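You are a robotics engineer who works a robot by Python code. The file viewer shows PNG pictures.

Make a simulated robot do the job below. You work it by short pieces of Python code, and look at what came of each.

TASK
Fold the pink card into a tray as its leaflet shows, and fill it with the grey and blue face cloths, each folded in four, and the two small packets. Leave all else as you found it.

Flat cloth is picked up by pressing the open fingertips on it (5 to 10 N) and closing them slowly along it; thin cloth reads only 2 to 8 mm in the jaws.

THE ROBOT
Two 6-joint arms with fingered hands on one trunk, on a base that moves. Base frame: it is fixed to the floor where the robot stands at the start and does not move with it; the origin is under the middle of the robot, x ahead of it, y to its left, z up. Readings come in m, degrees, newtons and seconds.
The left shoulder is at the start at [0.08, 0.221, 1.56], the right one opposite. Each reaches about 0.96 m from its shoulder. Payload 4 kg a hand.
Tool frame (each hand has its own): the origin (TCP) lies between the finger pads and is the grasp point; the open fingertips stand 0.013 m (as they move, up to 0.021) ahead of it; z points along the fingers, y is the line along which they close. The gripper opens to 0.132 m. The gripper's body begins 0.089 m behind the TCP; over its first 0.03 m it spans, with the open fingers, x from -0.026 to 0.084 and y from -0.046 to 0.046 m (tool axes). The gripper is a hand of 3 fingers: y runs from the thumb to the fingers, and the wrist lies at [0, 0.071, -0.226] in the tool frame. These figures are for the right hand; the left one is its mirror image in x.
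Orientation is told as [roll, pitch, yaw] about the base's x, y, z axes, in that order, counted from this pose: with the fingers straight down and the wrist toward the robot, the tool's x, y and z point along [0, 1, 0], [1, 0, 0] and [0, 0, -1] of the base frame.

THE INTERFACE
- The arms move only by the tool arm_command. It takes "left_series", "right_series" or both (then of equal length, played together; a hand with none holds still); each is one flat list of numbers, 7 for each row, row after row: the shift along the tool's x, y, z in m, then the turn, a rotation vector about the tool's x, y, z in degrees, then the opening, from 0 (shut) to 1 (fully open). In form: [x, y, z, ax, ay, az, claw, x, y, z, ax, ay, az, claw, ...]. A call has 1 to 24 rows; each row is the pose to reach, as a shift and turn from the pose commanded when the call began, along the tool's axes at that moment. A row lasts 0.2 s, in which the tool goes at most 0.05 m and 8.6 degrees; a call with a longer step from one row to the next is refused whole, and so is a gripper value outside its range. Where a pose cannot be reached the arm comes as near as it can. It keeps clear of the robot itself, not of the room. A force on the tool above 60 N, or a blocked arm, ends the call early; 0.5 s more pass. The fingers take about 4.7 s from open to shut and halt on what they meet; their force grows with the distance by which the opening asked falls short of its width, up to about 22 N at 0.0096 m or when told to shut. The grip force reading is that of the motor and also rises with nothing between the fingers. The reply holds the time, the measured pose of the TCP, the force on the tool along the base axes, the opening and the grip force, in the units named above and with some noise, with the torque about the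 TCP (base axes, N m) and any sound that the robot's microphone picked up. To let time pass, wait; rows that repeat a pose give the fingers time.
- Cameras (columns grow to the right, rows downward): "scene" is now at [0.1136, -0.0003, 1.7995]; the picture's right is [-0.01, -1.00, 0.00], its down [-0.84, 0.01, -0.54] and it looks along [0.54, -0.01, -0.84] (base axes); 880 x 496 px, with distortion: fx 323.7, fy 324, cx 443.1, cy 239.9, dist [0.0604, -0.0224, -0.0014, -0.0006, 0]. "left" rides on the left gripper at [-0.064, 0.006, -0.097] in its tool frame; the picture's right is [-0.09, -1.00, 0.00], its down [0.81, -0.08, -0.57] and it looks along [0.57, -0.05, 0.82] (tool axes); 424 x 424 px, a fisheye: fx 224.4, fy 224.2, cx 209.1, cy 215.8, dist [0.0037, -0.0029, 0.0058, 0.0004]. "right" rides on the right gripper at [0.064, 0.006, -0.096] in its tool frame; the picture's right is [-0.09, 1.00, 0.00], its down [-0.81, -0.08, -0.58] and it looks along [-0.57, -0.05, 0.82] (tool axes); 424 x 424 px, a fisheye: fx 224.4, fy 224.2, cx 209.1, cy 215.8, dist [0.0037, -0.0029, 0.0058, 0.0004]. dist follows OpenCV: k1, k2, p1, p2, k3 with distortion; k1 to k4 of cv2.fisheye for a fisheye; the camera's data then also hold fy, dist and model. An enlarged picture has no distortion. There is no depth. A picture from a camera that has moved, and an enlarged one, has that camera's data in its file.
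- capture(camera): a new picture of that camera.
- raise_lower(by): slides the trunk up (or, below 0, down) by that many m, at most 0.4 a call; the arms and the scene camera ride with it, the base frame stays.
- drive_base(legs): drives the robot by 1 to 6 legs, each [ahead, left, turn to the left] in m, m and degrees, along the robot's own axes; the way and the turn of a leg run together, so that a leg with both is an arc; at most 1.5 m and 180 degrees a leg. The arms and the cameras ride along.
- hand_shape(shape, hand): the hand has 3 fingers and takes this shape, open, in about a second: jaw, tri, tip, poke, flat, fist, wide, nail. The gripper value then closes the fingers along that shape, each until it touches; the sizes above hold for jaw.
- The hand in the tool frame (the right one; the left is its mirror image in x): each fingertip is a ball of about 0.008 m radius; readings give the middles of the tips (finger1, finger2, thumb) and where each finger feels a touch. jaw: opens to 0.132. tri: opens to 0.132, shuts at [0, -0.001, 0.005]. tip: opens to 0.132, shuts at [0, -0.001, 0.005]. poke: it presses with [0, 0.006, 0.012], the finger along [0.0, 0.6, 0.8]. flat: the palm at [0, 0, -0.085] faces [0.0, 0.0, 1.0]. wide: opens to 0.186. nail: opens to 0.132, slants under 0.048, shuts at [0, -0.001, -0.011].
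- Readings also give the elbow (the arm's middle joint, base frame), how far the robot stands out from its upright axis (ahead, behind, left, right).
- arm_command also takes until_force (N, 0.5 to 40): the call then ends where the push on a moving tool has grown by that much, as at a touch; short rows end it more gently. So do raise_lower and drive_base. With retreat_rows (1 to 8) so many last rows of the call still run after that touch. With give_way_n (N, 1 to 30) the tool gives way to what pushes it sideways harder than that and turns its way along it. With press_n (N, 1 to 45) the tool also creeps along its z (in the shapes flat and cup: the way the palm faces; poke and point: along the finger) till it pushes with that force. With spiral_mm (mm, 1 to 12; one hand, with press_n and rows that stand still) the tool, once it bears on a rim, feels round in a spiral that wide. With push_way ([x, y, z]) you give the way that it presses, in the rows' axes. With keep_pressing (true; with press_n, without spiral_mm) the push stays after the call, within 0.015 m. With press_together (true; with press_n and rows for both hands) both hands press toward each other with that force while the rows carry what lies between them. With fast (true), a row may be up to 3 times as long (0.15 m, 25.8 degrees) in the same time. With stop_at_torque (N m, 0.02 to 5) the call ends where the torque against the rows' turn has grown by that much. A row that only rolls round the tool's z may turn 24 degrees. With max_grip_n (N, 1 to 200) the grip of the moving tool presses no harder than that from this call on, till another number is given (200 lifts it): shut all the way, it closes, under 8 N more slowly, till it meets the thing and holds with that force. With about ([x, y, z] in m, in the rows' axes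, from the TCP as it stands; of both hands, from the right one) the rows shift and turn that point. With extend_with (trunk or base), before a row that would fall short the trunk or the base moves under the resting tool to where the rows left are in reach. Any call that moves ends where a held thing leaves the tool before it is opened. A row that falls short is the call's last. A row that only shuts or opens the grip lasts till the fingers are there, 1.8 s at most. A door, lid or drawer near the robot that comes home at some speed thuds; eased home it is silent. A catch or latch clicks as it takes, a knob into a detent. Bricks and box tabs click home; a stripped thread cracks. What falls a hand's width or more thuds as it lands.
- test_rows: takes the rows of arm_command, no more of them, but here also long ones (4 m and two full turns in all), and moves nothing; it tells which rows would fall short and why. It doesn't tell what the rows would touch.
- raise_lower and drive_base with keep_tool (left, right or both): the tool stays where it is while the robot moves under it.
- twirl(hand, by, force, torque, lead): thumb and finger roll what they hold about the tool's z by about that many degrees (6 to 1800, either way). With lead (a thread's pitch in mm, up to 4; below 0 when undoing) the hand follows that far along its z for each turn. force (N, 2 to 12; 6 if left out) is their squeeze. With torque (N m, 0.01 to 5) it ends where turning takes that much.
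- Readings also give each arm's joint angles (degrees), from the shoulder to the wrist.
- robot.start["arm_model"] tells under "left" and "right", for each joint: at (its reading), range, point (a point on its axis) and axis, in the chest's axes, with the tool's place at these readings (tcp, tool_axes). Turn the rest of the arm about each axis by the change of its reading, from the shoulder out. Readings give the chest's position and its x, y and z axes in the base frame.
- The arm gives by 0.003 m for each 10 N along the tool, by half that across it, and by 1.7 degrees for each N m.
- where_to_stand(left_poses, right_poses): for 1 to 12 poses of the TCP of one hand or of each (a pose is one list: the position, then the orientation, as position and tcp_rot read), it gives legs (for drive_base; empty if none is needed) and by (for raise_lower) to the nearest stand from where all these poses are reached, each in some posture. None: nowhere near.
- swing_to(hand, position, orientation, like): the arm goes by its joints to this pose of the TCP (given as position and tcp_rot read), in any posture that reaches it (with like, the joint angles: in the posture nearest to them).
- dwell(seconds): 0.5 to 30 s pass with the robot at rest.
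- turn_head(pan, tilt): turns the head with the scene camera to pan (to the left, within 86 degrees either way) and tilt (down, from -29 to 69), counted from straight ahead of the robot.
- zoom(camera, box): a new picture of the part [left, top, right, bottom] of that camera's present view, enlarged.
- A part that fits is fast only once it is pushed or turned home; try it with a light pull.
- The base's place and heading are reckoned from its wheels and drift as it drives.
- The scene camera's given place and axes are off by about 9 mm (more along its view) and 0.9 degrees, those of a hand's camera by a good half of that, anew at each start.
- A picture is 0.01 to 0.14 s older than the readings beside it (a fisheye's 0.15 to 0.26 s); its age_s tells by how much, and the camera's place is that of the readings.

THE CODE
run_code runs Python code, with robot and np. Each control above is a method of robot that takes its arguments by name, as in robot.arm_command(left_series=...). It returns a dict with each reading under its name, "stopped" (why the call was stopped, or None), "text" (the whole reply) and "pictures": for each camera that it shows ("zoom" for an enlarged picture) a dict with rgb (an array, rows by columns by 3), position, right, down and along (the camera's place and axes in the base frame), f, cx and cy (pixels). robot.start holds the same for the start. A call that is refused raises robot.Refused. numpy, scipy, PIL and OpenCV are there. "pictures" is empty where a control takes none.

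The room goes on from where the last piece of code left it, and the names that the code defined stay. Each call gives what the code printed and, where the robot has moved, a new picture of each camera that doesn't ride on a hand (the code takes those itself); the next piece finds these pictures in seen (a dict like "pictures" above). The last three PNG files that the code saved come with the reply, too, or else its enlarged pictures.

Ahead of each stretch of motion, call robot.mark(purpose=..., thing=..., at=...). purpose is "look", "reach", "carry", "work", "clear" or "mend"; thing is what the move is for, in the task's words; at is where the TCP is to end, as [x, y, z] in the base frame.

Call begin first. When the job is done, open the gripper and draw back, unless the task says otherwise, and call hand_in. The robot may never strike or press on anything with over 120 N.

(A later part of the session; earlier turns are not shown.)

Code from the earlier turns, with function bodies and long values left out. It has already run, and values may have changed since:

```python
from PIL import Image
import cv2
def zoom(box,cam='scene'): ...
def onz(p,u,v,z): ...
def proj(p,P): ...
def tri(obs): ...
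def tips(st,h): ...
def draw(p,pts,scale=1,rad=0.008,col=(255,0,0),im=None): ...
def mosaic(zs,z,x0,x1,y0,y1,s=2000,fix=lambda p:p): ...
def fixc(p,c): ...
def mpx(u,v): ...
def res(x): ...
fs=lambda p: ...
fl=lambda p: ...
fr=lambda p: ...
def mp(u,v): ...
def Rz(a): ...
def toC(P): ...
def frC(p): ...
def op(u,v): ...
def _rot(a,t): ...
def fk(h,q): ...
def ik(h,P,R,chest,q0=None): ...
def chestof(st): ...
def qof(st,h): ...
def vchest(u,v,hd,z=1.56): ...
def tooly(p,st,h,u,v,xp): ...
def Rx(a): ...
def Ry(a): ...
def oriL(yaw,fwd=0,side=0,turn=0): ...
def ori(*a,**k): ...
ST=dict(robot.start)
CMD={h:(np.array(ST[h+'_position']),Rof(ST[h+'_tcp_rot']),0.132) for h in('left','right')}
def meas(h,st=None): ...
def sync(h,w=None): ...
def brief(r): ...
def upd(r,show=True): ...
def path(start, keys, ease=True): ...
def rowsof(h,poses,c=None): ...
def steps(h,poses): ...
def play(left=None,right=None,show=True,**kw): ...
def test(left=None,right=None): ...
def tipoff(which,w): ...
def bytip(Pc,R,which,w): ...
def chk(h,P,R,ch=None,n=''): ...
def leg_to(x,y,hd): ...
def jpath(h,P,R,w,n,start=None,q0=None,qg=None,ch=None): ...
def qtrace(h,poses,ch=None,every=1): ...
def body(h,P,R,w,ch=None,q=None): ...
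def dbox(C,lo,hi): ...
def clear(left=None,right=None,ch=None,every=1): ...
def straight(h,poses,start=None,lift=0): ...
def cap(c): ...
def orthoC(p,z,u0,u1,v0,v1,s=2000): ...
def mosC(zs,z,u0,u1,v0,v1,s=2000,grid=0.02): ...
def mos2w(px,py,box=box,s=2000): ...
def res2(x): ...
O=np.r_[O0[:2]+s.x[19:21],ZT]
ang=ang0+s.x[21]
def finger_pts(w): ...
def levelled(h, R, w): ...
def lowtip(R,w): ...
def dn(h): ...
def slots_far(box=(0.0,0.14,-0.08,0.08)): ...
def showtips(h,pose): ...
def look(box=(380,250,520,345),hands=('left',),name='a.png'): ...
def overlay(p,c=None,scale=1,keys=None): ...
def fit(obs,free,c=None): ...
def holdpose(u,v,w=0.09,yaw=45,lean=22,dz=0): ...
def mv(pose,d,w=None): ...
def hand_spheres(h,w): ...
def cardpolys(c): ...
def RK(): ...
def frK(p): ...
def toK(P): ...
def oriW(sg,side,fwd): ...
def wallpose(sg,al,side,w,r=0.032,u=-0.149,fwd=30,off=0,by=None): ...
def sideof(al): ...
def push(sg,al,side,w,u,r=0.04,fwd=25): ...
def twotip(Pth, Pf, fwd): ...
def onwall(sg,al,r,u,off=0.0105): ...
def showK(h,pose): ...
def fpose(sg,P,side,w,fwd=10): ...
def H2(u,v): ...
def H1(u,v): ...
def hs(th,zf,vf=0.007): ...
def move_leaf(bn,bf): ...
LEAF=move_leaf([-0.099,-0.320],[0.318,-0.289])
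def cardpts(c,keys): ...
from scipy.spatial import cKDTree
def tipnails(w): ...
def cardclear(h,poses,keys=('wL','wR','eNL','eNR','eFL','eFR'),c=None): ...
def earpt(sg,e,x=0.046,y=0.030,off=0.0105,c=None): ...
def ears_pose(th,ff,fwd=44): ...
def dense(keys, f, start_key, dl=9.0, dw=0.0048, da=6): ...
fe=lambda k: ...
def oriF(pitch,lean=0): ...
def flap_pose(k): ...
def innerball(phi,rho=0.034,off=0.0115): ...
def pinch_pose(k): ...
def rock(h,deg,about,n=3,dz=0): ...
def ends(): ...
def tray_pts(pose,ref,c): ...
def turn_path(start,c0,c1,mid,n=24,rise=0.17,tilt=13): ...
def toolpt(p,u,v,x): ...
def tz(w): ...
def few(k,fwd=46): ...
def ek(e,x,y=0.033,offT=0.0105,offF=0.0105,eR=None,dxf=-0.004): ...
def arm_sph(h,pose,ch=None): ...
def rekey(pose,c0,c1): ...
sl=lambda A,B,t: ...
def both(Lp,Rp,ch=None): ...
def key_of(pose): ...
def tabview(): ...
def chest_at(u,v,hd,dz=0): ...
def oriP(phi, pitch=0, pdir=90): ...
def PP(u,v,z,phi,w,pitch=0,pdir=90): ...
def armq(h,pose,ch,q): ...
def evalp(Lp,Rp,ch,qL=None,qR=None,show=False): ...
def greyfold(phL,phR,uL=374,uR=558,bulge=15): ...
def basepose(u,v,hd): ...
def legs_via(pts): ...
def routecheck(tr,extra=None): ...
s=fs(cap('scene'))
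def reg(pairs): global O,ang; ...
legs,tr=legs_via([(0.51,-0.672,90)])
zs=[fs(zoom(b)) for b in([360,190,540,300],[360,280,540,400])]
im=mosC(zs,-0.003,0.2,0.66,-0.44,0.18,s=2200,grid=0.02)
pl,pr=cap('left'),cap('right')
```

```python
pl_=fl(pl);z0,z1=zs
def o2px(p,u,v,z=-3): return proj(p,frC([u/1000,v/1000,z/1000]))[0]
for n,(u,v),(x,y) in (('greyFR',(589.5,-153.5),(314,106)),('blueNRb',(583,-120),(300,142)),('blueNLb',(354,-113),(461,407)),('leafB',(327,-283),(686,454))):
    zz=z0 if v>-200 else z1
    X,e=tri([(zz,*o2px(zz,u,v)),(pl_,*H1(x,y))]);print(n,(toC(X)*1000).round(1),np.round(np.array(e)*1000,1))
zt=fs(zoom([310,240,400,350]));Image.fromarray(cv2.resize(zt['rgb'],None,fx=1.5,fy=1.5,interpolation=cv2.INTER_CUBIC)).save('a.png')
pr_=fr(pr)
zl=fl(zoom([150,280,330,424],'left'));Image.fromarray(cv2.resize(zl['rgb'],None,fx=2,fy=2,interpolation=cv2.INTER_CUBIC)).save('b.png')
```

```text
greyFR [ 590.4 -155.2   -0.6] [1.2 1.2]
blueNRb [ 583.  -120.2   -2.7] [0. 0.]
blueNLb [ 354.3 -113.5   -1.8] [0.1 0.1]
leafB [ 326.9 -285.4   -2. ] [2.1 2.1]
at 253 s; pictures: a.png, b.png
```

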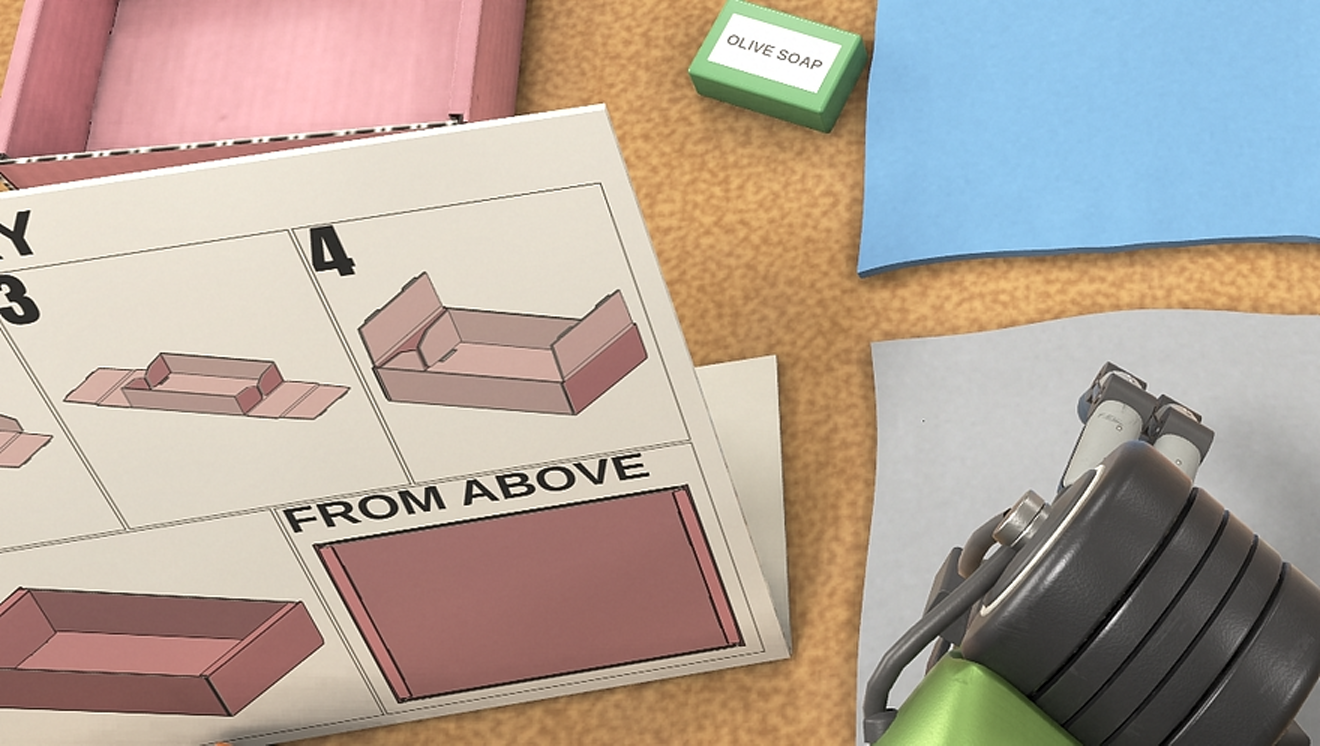

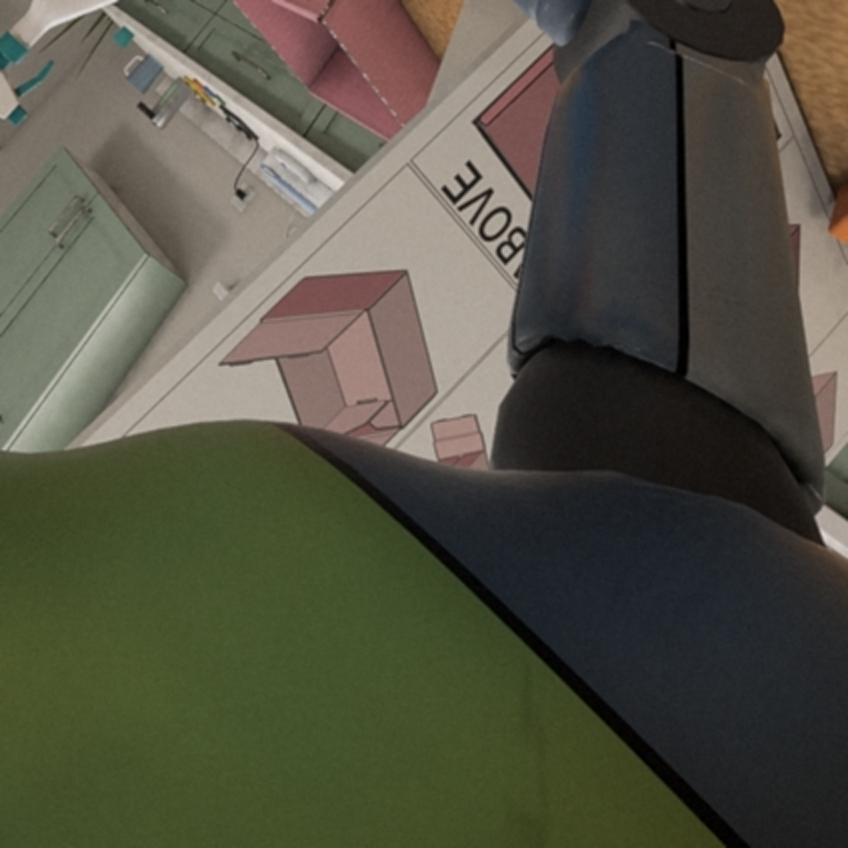

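```python
ZT=-0.003
Xt=toC(onz(zt,605/1.5,105/1.5,O[2]+0.287));print('top corner',Xt*1000, LEAF[np.argmax(LEAF[:,2]+0.2*LEAF[:,0])]*1000)
LEAF=LEAF+np.array([0.011,0.003,0]);edge=np.linspace([0.327,-0.285,0],Xt,30);LEAF=np.vstack([LEAF,edge]);TL=cKDTree(LEAF)
def chest_now(dz=0):
    p,R=chestof(ST);return p+[0,0,dz],R
def greyfold(phL,phR,uL=388,uR=563,bulge=12):
    Lp=[];Rp=[]
    for s_ in np.linspace(0,1,7):
        v=-172-(350-172)*s_;z=12+80*np.sin(np.pi*s_)**0.9;pt=45*s_**0.7
        Lp.append(PP(uL+bulge*np.sin(np.pi*s_),v,z,phL,0.04 if s_ in(0,1) else 0.006,pt));Rp.append(PP(uR,v-7,z,phR,0.04 if s_ in(0,1) else 0.006,pt))
    return Lp,Rp
for dz in(0.03,0.05,0.07):
    for ph in((60,70),(55,70),(65,70)):
        o=evalp(*greyfold(*ph),chest_now(dz),qof(ST,'left'),qof(ST,'right'));print(dz,ph,'leaf',o[:,0].round(),'arms',o[:,2].min().round(),'err',o[:,3].max().round(),o[:,4].max().round(),'q5',o[:,7].min().round(),o[:,11].min().round(),'q3',o[0,5].round(),o[0,9].round())
```

```text
top corner [ 321.84586633 -190.42518789  287.        ] [ 305.94262763 -195.61564275  289.        ]
0.03 (60, 70) leaf [26. 20. 39. 61. 64. 68. 75.] arms 25.0 err 6.0 0.0 q5 -116.0 -108.0 q3 55.0 40.0
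0.03 (55, 70) leaf [30. 23. 39. 58. 65. 69. 77.] arms 30.0 err 4.0 0.0 q5 -116.0 -108.0 q3 55.0 40.0
0.03 (65, 70) leaf [21. 18. 40. 61. 62. 67. 73.] arms 19.0 err 8.0 0.0 q5 -116.0 -108.0 q3 54.0 40.0
0.05 (60, 70) leaf [27. 20. 39. 61. 64. 68. 75.] arms 25.0 err 0.0 0.0 q5 -114.0 -105.0 q3 48.0 29.0
0.05 (55, 70) leaf [31. 23. 39. 58. 65. 69. 77.] arms 30.0 err 0.0 0.0 q5 -114.0 -105.0 q3 49.0 29.0
0.05 (65, 70) leaf [22. 18. 40. 61. 62. 67. 73.] arms 19.0 err 0.0 0.0 q5 -115.0 -105.0 q3 48.0 29.0
0.07 (60, 70) leaf [28. 20. 39. 61. 64. 68. 75.] arms 25.0 err 0.0 4.0 q5 -111.0 -101.0 q3 40.0 12.0
0.07 (55, 70) leaf [32. 23. 39. 58. 65. 69. 77.] arms 30.0 err 0.0 4.0 q5 -110.0 -101.0 q3 41.0 12.0
0.07 (65, 70) leaf [24. 18. 40. 61. 62. 67. 73.] arms 19.0 err 0.0 4.0 q5 -111.0 -101.0 q3 39.0 12.0
at 253 s; pictures: none, as the robot has not moved
```

```python
r=upd(robot.raise_lower(by=0.055));sync('left',0.04);sync('right',0.04)
W0=0.036
GL=PP(386,-171,22,57,W0);GR=PP(561,-181.5,22,70,W0)
Lc,Rc=CMD['left'],CMD['right']
Lp=path(Lc,[(*PP(425,-215,110,57,W0,27),5),(*PP(395,-178,50,57,W0,8),4),(*GL,3)])
Rp=path(Rc,[(*PP(640,-230,110,70,W0,24),5),(*PP(570,-187,50,70,W0,6),4),(*GR,3)])
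o=evalp(Lp,Rp,chestof(ST),qof(ST,'left'),qof(ST,'right'),True);test(Lp,Rp)
```

```text
t=253.8 stopped=None
 left C[ 460.3 -274.3  179.2] w=0.0410 F[ 0.1 -0.9  1.7] g=0.0 q=[ -41.  -16.  118.  -22. -107.   11.]
 right C[ 760.9 -307.5  179.1] w=0.0400 F[0.1 0.6 0.5] g=0.0 q=[  6. -26. 126.  12. -98.   9.]
  | stops so far: 1
leafL leafR arms eL eR | L q3 q4 q5 q6 | R q3 q4 q5 q6
[[ 116  361  135    0    0  116  -20 -108    8  123   12 -100   14]
 [ 103  326  115    0    0  112  -19 -109    5  119   12 -102   20]
 [  90  294   97    0    0  108  -17 -110    2  113   13 -105   25]
 [  78  265   81    0    0  104  -16 -111   -1  106   14 -106   29]
 [  65  239   68    0    0   99  -15 -112   -4   99   16 -107   31]
 [  46  214   56    0    0   93  -14 -113   -7   90   18 -108   34]
 [  34  191   46    0    0   85  -14 -114  -11   79   19 -108   36]
 [  36  177   39    0    0   76  -13 -114  -14   68   21 -107   37]
 [  34  173   36    0    0   68  -13 -114  -16   57   22 -106   37]
 [  36  173   34    0    0   61  -12 -113  -17   48   22 -103   36]
 [  30  173   33    0    0   54  -12 -111  -18   39   23 -101   34]
 [  28  175   33    0    0   50  -12 -111  -18   33   23  -99   33]]
left [0.023 5.135]
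right [0.036 4.865]
every row is in reach
left fingertips at the last pose, as now bent (base frame): [[1.066, 0.169, 0.865], [1.049, 0.186, 0.865], [1.018, 0.137, 0.866]]
right fingertips at the last pose, as now bent (base frame): [[1.212, 0.143, 0.865], [1.232, 0.13, 0.865], [1.192, 0.088, 0.866]]
at 254 s; pictures: scene
```

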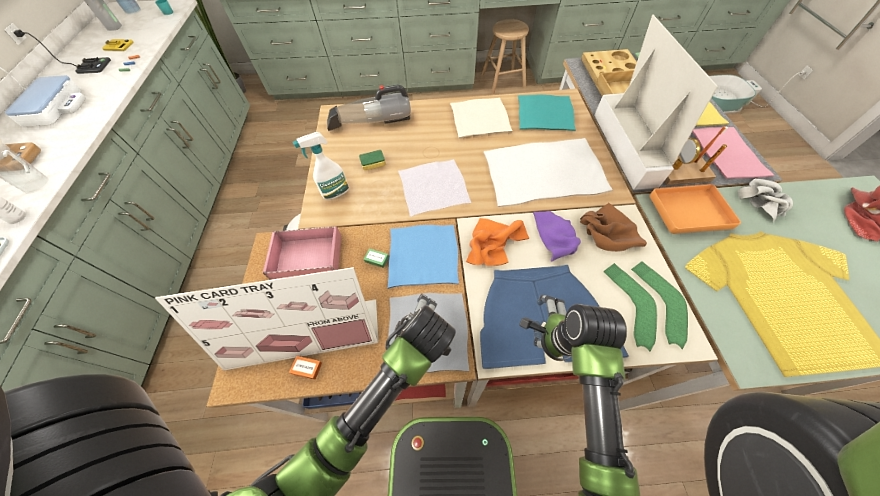

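```python
robot.mark(purpose='reach',thing='grey face cloth',at=[float(x) for x in GL[0]])
r=play(Lp,Rp)
print((toC(tips(ST,'left'))*1000).round(),(toC(tips(ST,'right'))*1000).round())
out=look([330,230,520,390],['left','right'])
```

```text
t=256.9 stopped=None
 left C[ 385.4 -170.5   27.3] w=0.0362 F[0.2 0.6 0.3] g=0.1 q=[ -11.   21.   53.  -12. -112.  -18.]
 right C[ 560.6 -181.4   26.2] w=0.0357 F[-0.1 -0.9  0.2] g=0.1 q=[ -21.   30.   38.   23. -101.   34.]
  | left joints allow a turn about the tool's z of: [150.0, -190.0]
  | right joints allow a turn about the tool's z of: [130.0, -80.0]
  | stops so far: 1
[[ 409. -155.   23.]
 [ 389. -143.   23.]
 [ 371. -193.   24.]] [[ 558. -153.   21.]
 [ 580. -161.   21.]
 [ 551. -207.   22.]]
at 257 s; pictures: scene, a.png, h.png
```

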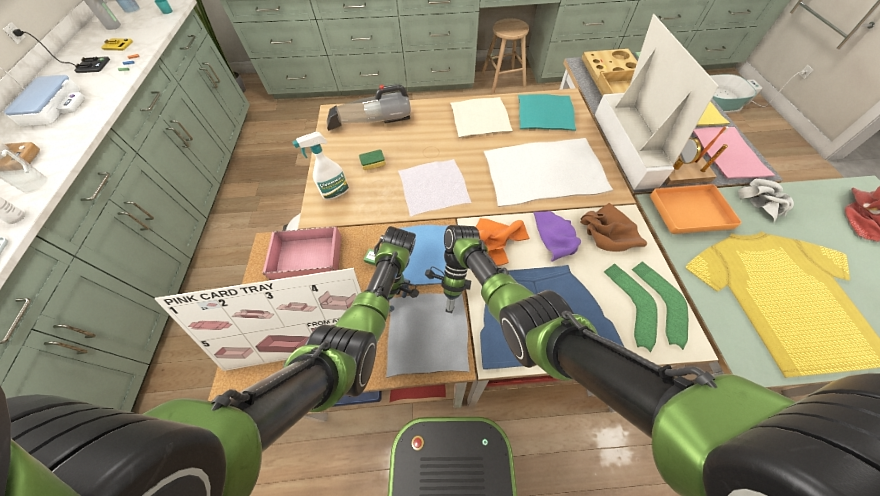

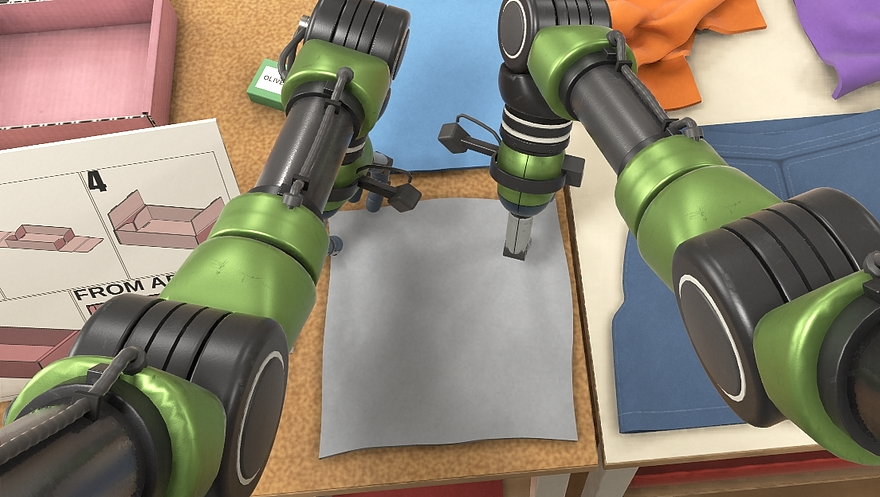

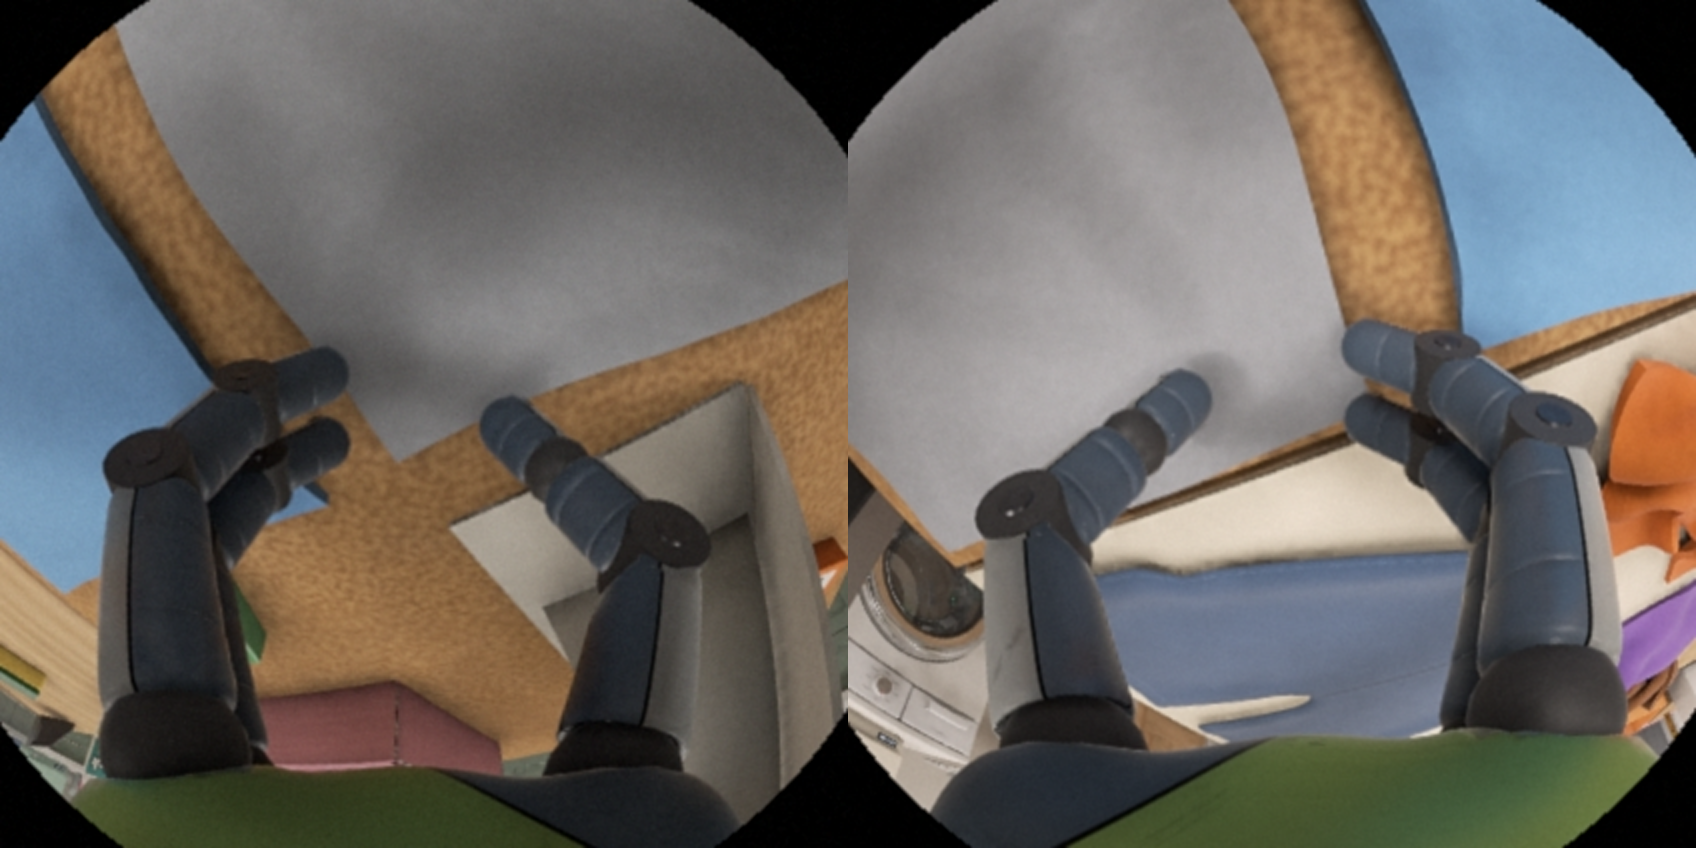

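```python
def planview(p,z,uc,vc,half=0.07,s=5000,pts=()):
    im=mosC([p],z,uc-half,uc+half,vc-half,vc+half,s=s,grid=0.02)
    for P in pts:
        c=toC(P);cv2.circle(im,(int(round((vc+half-c[1])*s)),int(round((uc+half-c[0])*s))),int(0.008*s),(255,0,0),1)
    return im
pl_,pr_=fl(out[1]),fr(out[2])
Image.fromarray(np.hstack([planview(pl_,0.002,0.39,-0.17,pts=tips(ST,'left')),planview(pr_,0.002,0.56,-0.18,pts=tips(ST,'right'))])).save('b.png')
zs_=fs(out[0])
print('near corners',[(toC(onz(zs_,x,y,O[2]+0.002))*1000).round() for x,y in((319,457),(577,439),(450,440))])
```

```text
near corners [array([ 353., -378.,    2.]), array([ 580., -385.,    2.]), array([ 468., -375.,    2.])]
at 257 s; pictures: b.png
```

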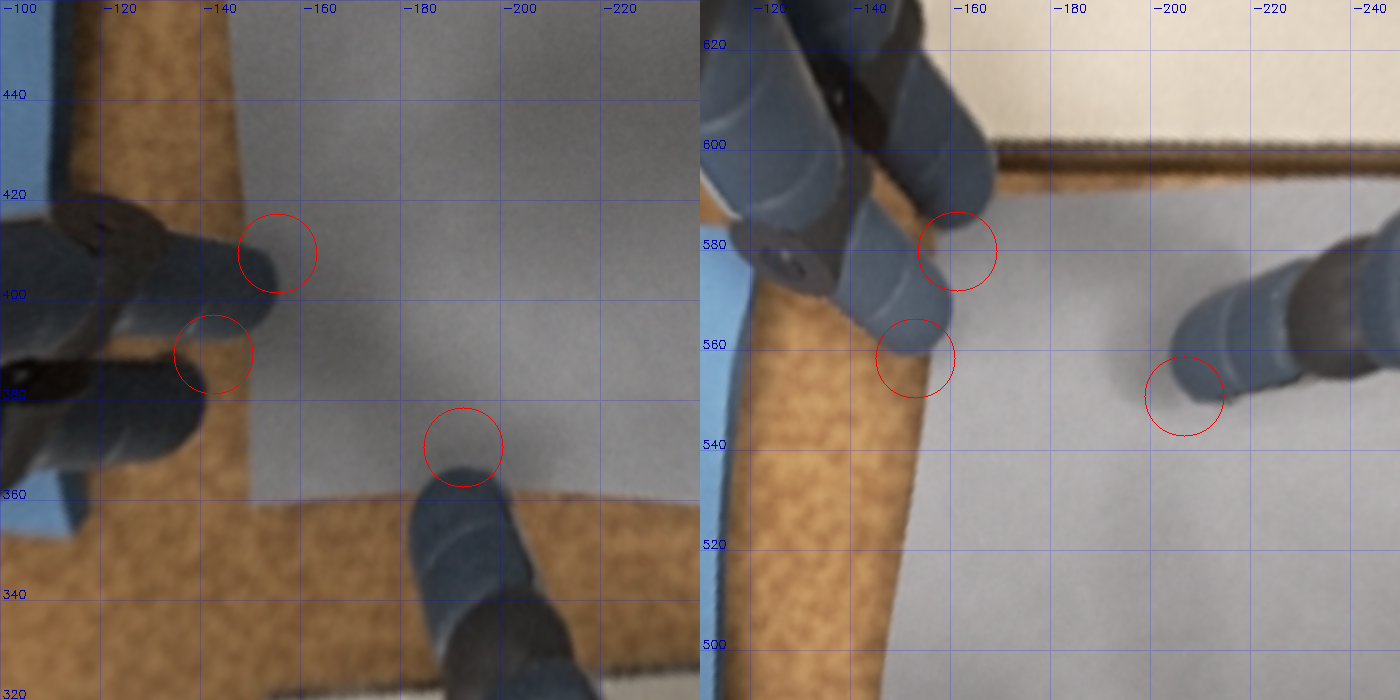

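```python
Lp=path(CMD['left'],[(*mv(CMD['left'],[0.003,-0.002,-0.009]),2)]);Rp=path(CMD['right'],[(*mv(CMD['right'],[0,-0.002,-0.008]),2)])
robot.mark(purpose='work',thing='grey face cloth',at=[float(x) for x in Lp[-1][0]])
r=play(Lp+[Lp[-1]]*4,Rp+[Rp[-1]]*4,press_n=7);sync('left');sync('right')
print((toC(tips(ST,'left'))*1000).round(1),(toC(tips(ST,'right'))*1000).round(1))
ws=list(np.linspace(W0,0,11)[1:])+[0]
r=play([(*CMD['left'][:2],w) for w in ws],[(*CMD['right'][:2],w) for w in ws],press_n=7);sync('left');sync('right')
print((toC(tips(ST,'left'))*1000).round(1),(toC(tips(ST,'right'))*1000).round(1))
out=look([370,265,490,385],['left','right'])
```

```text
t=258.4 stopped=None
 left C[ 388.5 -170.9   13.2] w=0.0365 F[-3.3  2.3  7.7] g=0.0 q=[ -11.   22.   48.  -12. -109.  -17.]
 right C[ 560.1 -181.8   13.4] w=0.0362 F[ 2.2 -1.8  7.6] g=0.1 q=[-21.  32.  31.  23. -97.  33.]
  | left_mean force: [-2.12, 2.17, 6.0]
  | right_mean force: [0.94, -1.54, 5.77]
  | left joints allow a turn about the tool's z of: [150.0, -190.0]
  | right joints allow a turn about the tool's z of: [130.0, -20.0]
  | stops so far: 1
[[ 412.6 -155.8    8.6]
 [ 392.3 -142.9    8.7]
 [ 372.8 -193.8    8.9]] [[ 557.4 -154.4    9.1]
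 [ 579.5 -161.8    8.4]
 [ 550.3 -207.3    9.4]]
t=262.4 stopped=None
 left C[ 390.  -170.7   10.3] w=0.0105 F[0.8 1.9 7.2] g=22.1 q=[ -11.   23.   47.  -11. -108.  -17.]
 right C[ 559.8 -181.9   10.8] w=0.0100 F[-1.4 -0.5  4.9] g=22.2 q=[-21.  33.  30.  23. -96.  32.]
  | left_mean force: [1.52, 1.53, 6.04]
  | right_mean force: [-0.6, -0.13, 6.05]
  | left joints allow a turn about the tool's z of: [150.0, -190.0]
  | right joints allow a turn about the tool's z of: [130.0, -10.0]
  | stops so far: 1
[[ 405.3 -169.4    7. ]
 [ 383.9 -157.5    7.8]
 [ 386.6 -175.9   10.3]] [[ 551.  -169.9    7.9]
 [ 573.9 -178.4    7.3]
 [ 556.4 -189.5    8.5]]
at 262 s; pictures: scene, a.png, h.png
```

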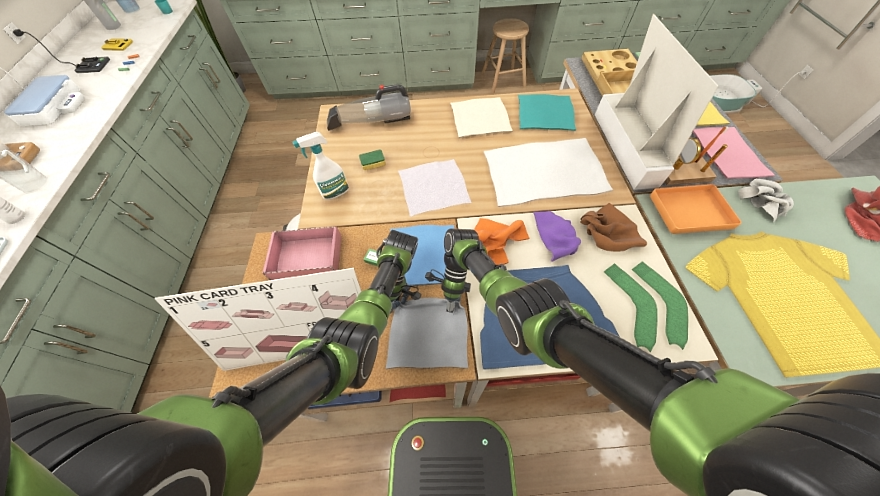

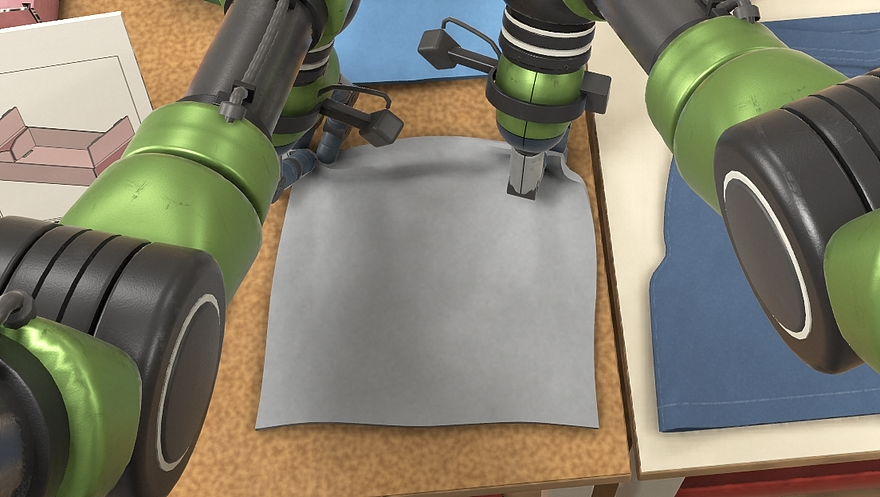

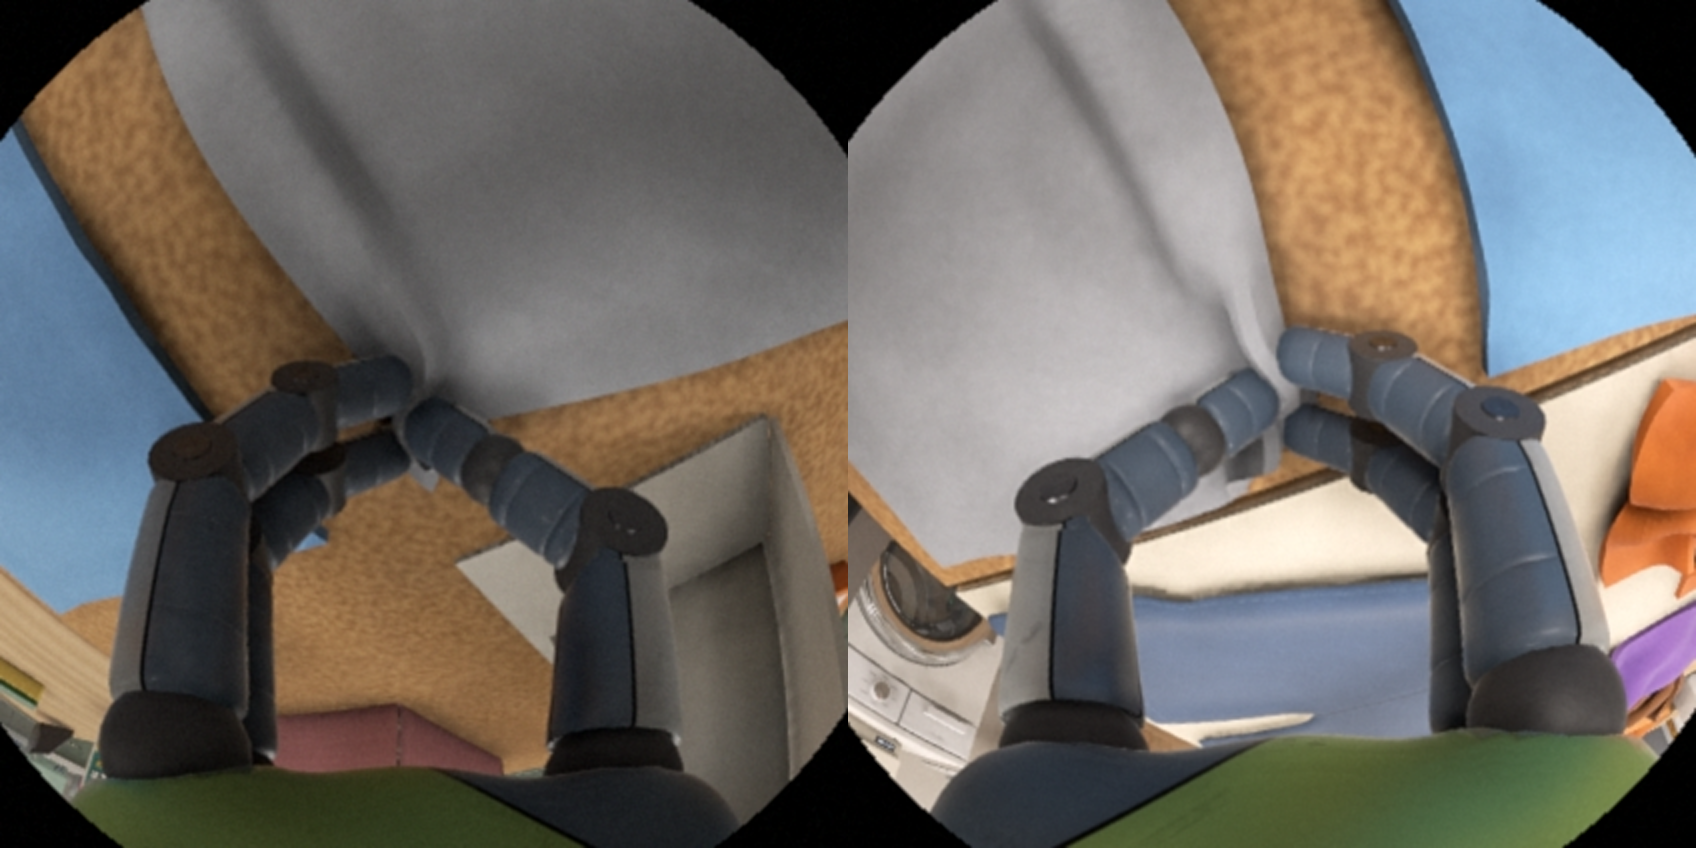

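```python
zs_=fs(out[0])
NE=[(toC(onz(zs_,x,y,O[2]+0.002))*1000).round(1) for x,y in((257,428),(598,427),(420,422))];print(NE)
print([(toC(onz(zs_,x,y,O[2]+0.002))*1000).round(1) for x,y in((287,200),(590,190),(440,136))])
sync('left',0.0);sync('right',0.0)
def foldpath(start,phi,keys,w=0.0,pdir=90):
    return path(start,[(*PP(u,v,z,ph if ph else phi,w,pt,pdir),n) for u,v,z,pt,ph,n in keys])
Lp=foldpath(CMD['left'],57,[(396,-190,42,5,0,3),(406,-222,76,15,0,3),(404,-256,88,26,60,3),(396,-292,66,38,63,3),(389,-320,38,47,65,3),(387,-332,25,50,65,2)])
Rp=foldpath(CMD['right'],70,[(564,-198,42,5,0,3),(571,-230,76,15,0,3),(570,-263,88,26,0,3),(565,-299,66,38,0,3),(560,-326,38,47,0,3),(558,-338,25,50,0,2)])
o=evalp(Lp,Rp,chestof(ST),qof(ST,'left'),qof(ST,'right'),True);test(Lp,Rp)
for h,p in(('left',Lp[-1]),('right',Rp[-1])):
    S=hand_spheres(h,0.01);C=toC(p[0]+S[:,:3]@p[1].T);i=np.argmin(C[:,2]-S[:,3]);print(h,(C[i]*1000).round(),S[i,3])
```

```text
[array([ 352.1, -355.9,    2. ]), array([ 578.4, -376.9,    2. ]), array([ 460.7, -362.5,    2. ])]
[array([ 373.6, -199. ,    2. ]), array([ 594.6, -213.1,    2. ]), array([ 488.4, -160.2,    2. ])]
leafL leafR arms eL eR | L q3 q4 q5 q6 | R q3 q4 q5 q6
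[[  32  173   30    0    0   50  -11 -109  -17   35   23  -98   33]
 [  37  170   30    0    0   58  -12 -112  -17   47   23 -102   35]
 [  35  167   30    0    0   66  -12 -114  -16   56   23 -105   37]
 [  34  164   30    0    0   74  -12 -116  -15   66   22 -107   39]
 [  28  163   29    2    0   82  -12 -116  -13   75   22 -108   40]
 [  33  165   28    1    0   88  -13 -116  -11   83   21 -107   41]
 [  43  168   28    0    0   93  -13 -115   -8   89   19 -105   41]
 [  56  171   27    0    0   98  -13 -112   -4   94   18 -102   42]
 [  61  175   27    0    0  102  -13 -109   -1   98   17  -98   42]
 [  62  180   26    0    0  104  -13 -104    4  101   15  -93   43]
 [  59  185   26    0    0  105  -14  -98    9  101   13  -86   45]
 [  58  191   26    0    0  105  -15  -92   14  101   11  -78   46]
 [  58  195   26    0    0  104  -16  -87   19  100    9  -72   49]
 [  59  199   26    0    0  102  -17  -82   24   99    6  -66   52]
 [  60  203   26    0    0  100  -19  -78   29   97    4  -61   55]
 [  62  206   26    0    0   99  -20  -76   33   96    2  -58   58]
 [  63  207   26    0    0   98  -21  -75   35   95    1  -56   59]]
left [0.018 4.353]
right [0.018 4.224]
left hand would fall short: row 4, 5, 6 (row 4: joint 5 at its end (1 is at the shoulder); short by 0.007 m and 1.0 degrees; another posture of the arm reaches the last pose; with extend_with the robot looks for a place from which the rows are in reach)
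left fingertips at the last pose, as now bent (base frame): [[1.021, -0.005, 0.87], [1.0, 0.005, 0.877], [1.003, -0.009, 0.866]]
right fingertips at the last pose, as now bent (base frame): [[1.168, -0.034, 0.878], [1.189, -0.044, 0.871], [1.171, -0.049, 0.864]]
left [ 373. -368.   17.] 0.011
right [ 547. -375.   16.] 0.011
at 262 s; pictures: scene
```

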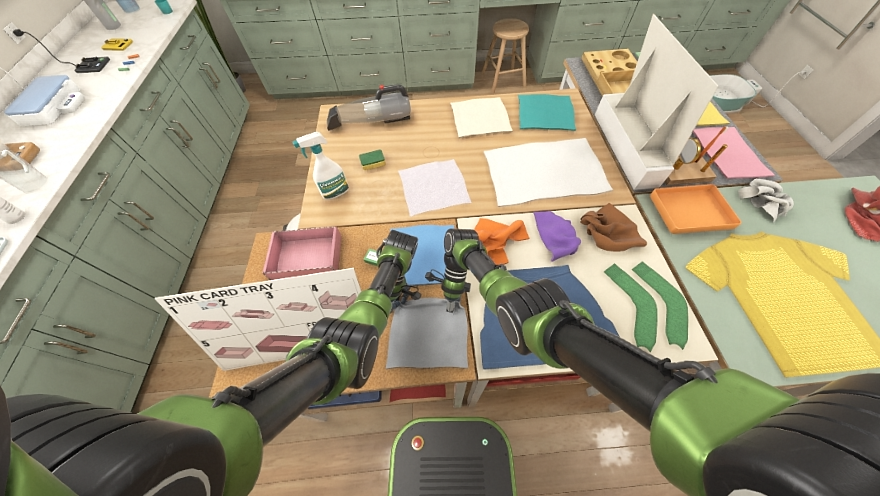

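```python
Lp=foldpath(CMD['left'],57,[(396,-188,42,8,0,3),(406,-218,76,19,0,3),(403,-250,88,29,59,3),(395,-285,68,39,61,3),(388,-311,41,47,62,3),(385,-322,29,50,62,2)])
Rp=foldpath(CMD['right'],70,[(564,-199,42,8,0,3),(571,-230,76,19,0,3),(568,-263,88,29,0,3),(561,-299,68,39,0,3),(555,-326,41,47,0,3),(552,-337,29,50,0,2)])
o=evalp(Lp,Rp,chestof(ST),qof(ST,'left'),qof(ST,'right'));print(o[:,:5].min(0).round(),o[:,3:5].max(0).round(),o[:,7].min())
robot.mark(purpose='work',thing='grey face cloth',at=[float(x) for x in Lp[-1][0]])
r=play(Lp,Rp)
out=look([370,265,490,385],['left','right'])
```

```text
[ 28. 163.  23.   0.   0.] [0. 0.] -113.90273450437806
t=266.2 stopped=None
 left C[ 384.2 -327.4   30.5] w=0.0073 F[-0.6 -0.9  1.6] g=21.6 q=[-40. -27.  98. -22. -76.  31.]
 right C[ 552.3 -341.8   31.8] w=0.0090 F[0.  0.4 1.3] g=22.5 q=[-52. -22.  96.   0. -57.  61.]
  | left joints allow a turn about the tool's z of: [200.0, -130.0]
  | right joints allow a turn about the tool's z of: [230.0, -320.0]
  | stops so far: 1
at 266 s; pictures: scene, a.png, h.png
```

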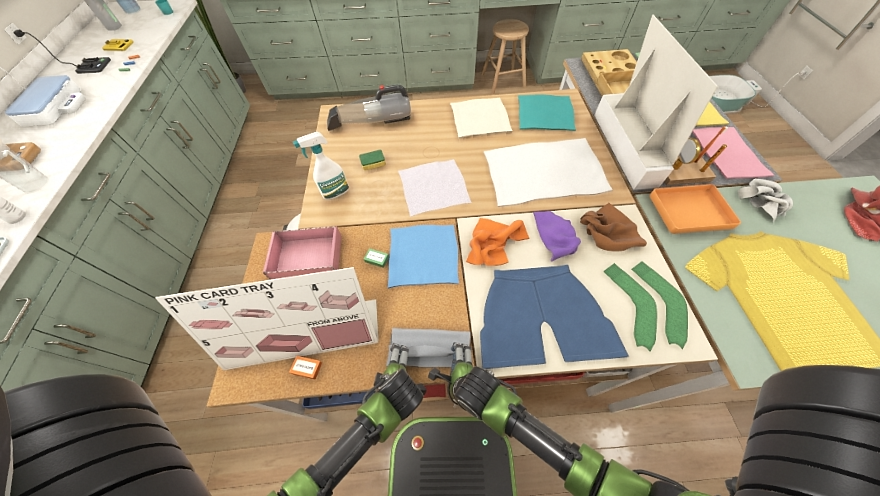

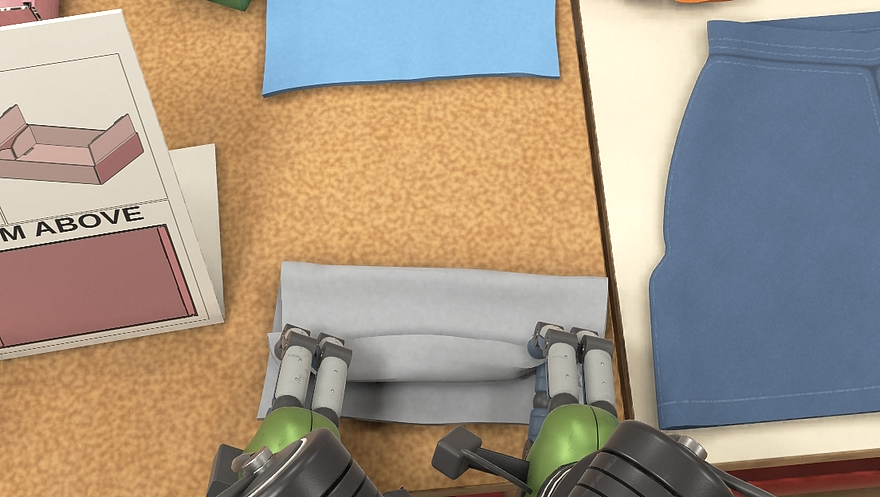

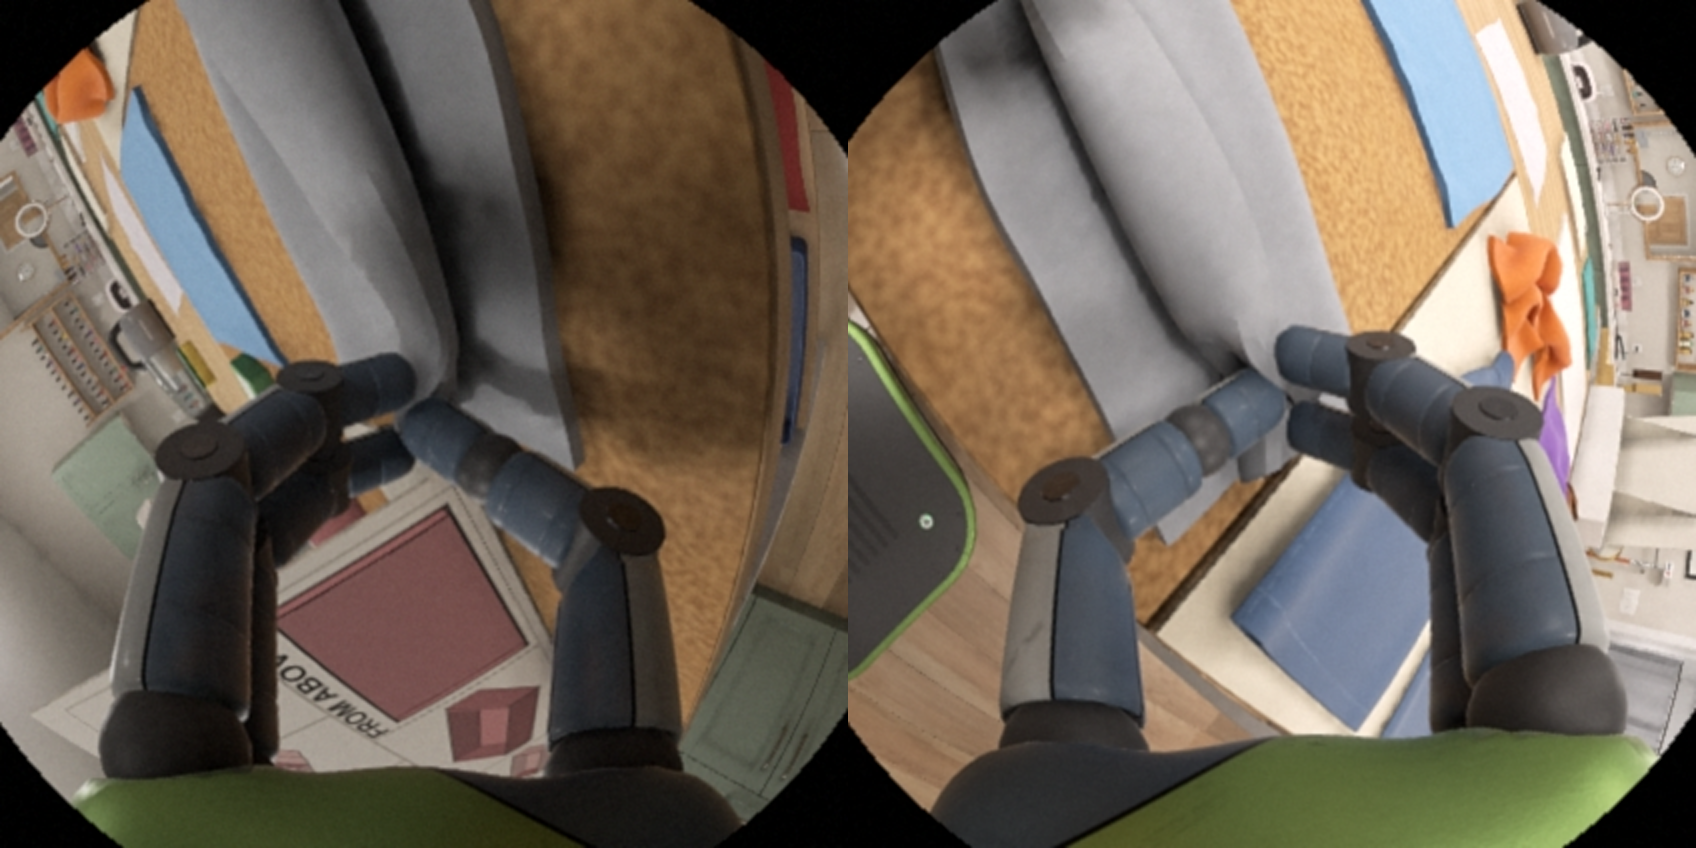

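```python
sync('left',0.0);sync('right',0.0)
zs_=fs(out[0])
def mm(p,pts,z): return [(toC(onz(p,x,y,O[2]+z/1000))*1000).round(1)[:2].tolist() for x,y in pts]
print('near edge',mm(zs_,((258,418),(420,420),(528,423)),2))
print('crease',mm(zs_,((282,262),(440,268),(607,278)),8))
print('hem',mm(zs_,((268,334),(440,335),(440,381)),22))
print((toC(tips(ST,'left'))*1000).round(1),(toC(tips(ST,'right'))*1000).round(1))
pr_=fr(out[2]);print(mm(pr_,(H2(1170,543),),0))
```

```text
near edge [[352.6, -350.9], [460.7, -362.5], [532.3, -371.3]]
crease [[370.3, -248.0], [481.4, -263.2], [597.5, -281.6]]
hem [[362.5, -301.5], [478.5, -313.4], [476.4, -343.5]]
[[ 398.6 -323.2   29.4]
 [ 377.2 -318.5   37.2]
 [ 382.5 -330.8   26.8]] [[ 543.9 -331.8   37.8]
 [ 566.4 -336.7   32.3]
 [ 549.7 -345.4   25.8]]
[[580.9, -380.2]]
at 266 s; pictures: none, as the robot has not moved
```

```python
Lc,Rc=CMD['left'],CMD['right']
Lp=path(Lc,[(*mv(Lc,[0.002,0.009,0.012]),2),(*mv(Lc,[0.004,0.018,0.002]),2)])
Rp=path(Rc,[(*mv(Rc,[0.002,0.011,0.012]),2),(*mv(Rc,[0.004,0.023,0.002]),2)])
r=play(Lp,Rp)
out=look([385,310,480,385],['left','right'])
```

```text
t=267.6 stopped=None
 left C[ 387.8 -309.2   32.6] w=0.0073 F[-0.6 -1.2  2. ] g=22.2 q=[-38. -25.  97. -23. -76.  28.]
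 right C[ 557.4 -318.2   34.1] w=0.0090 F[-0.2  0.2  1.1] g=21.9 q=[-46. -20.  95.   2. -58.  55.]
  | left joints allow a turn about the tool's z of: [190.0, -130.0]
  | right joints allow a turn about the tool's z of: [70.0, -70.0]
  | stops so far: 1
at 268 s; pictures: scene, a.png, h.png
```

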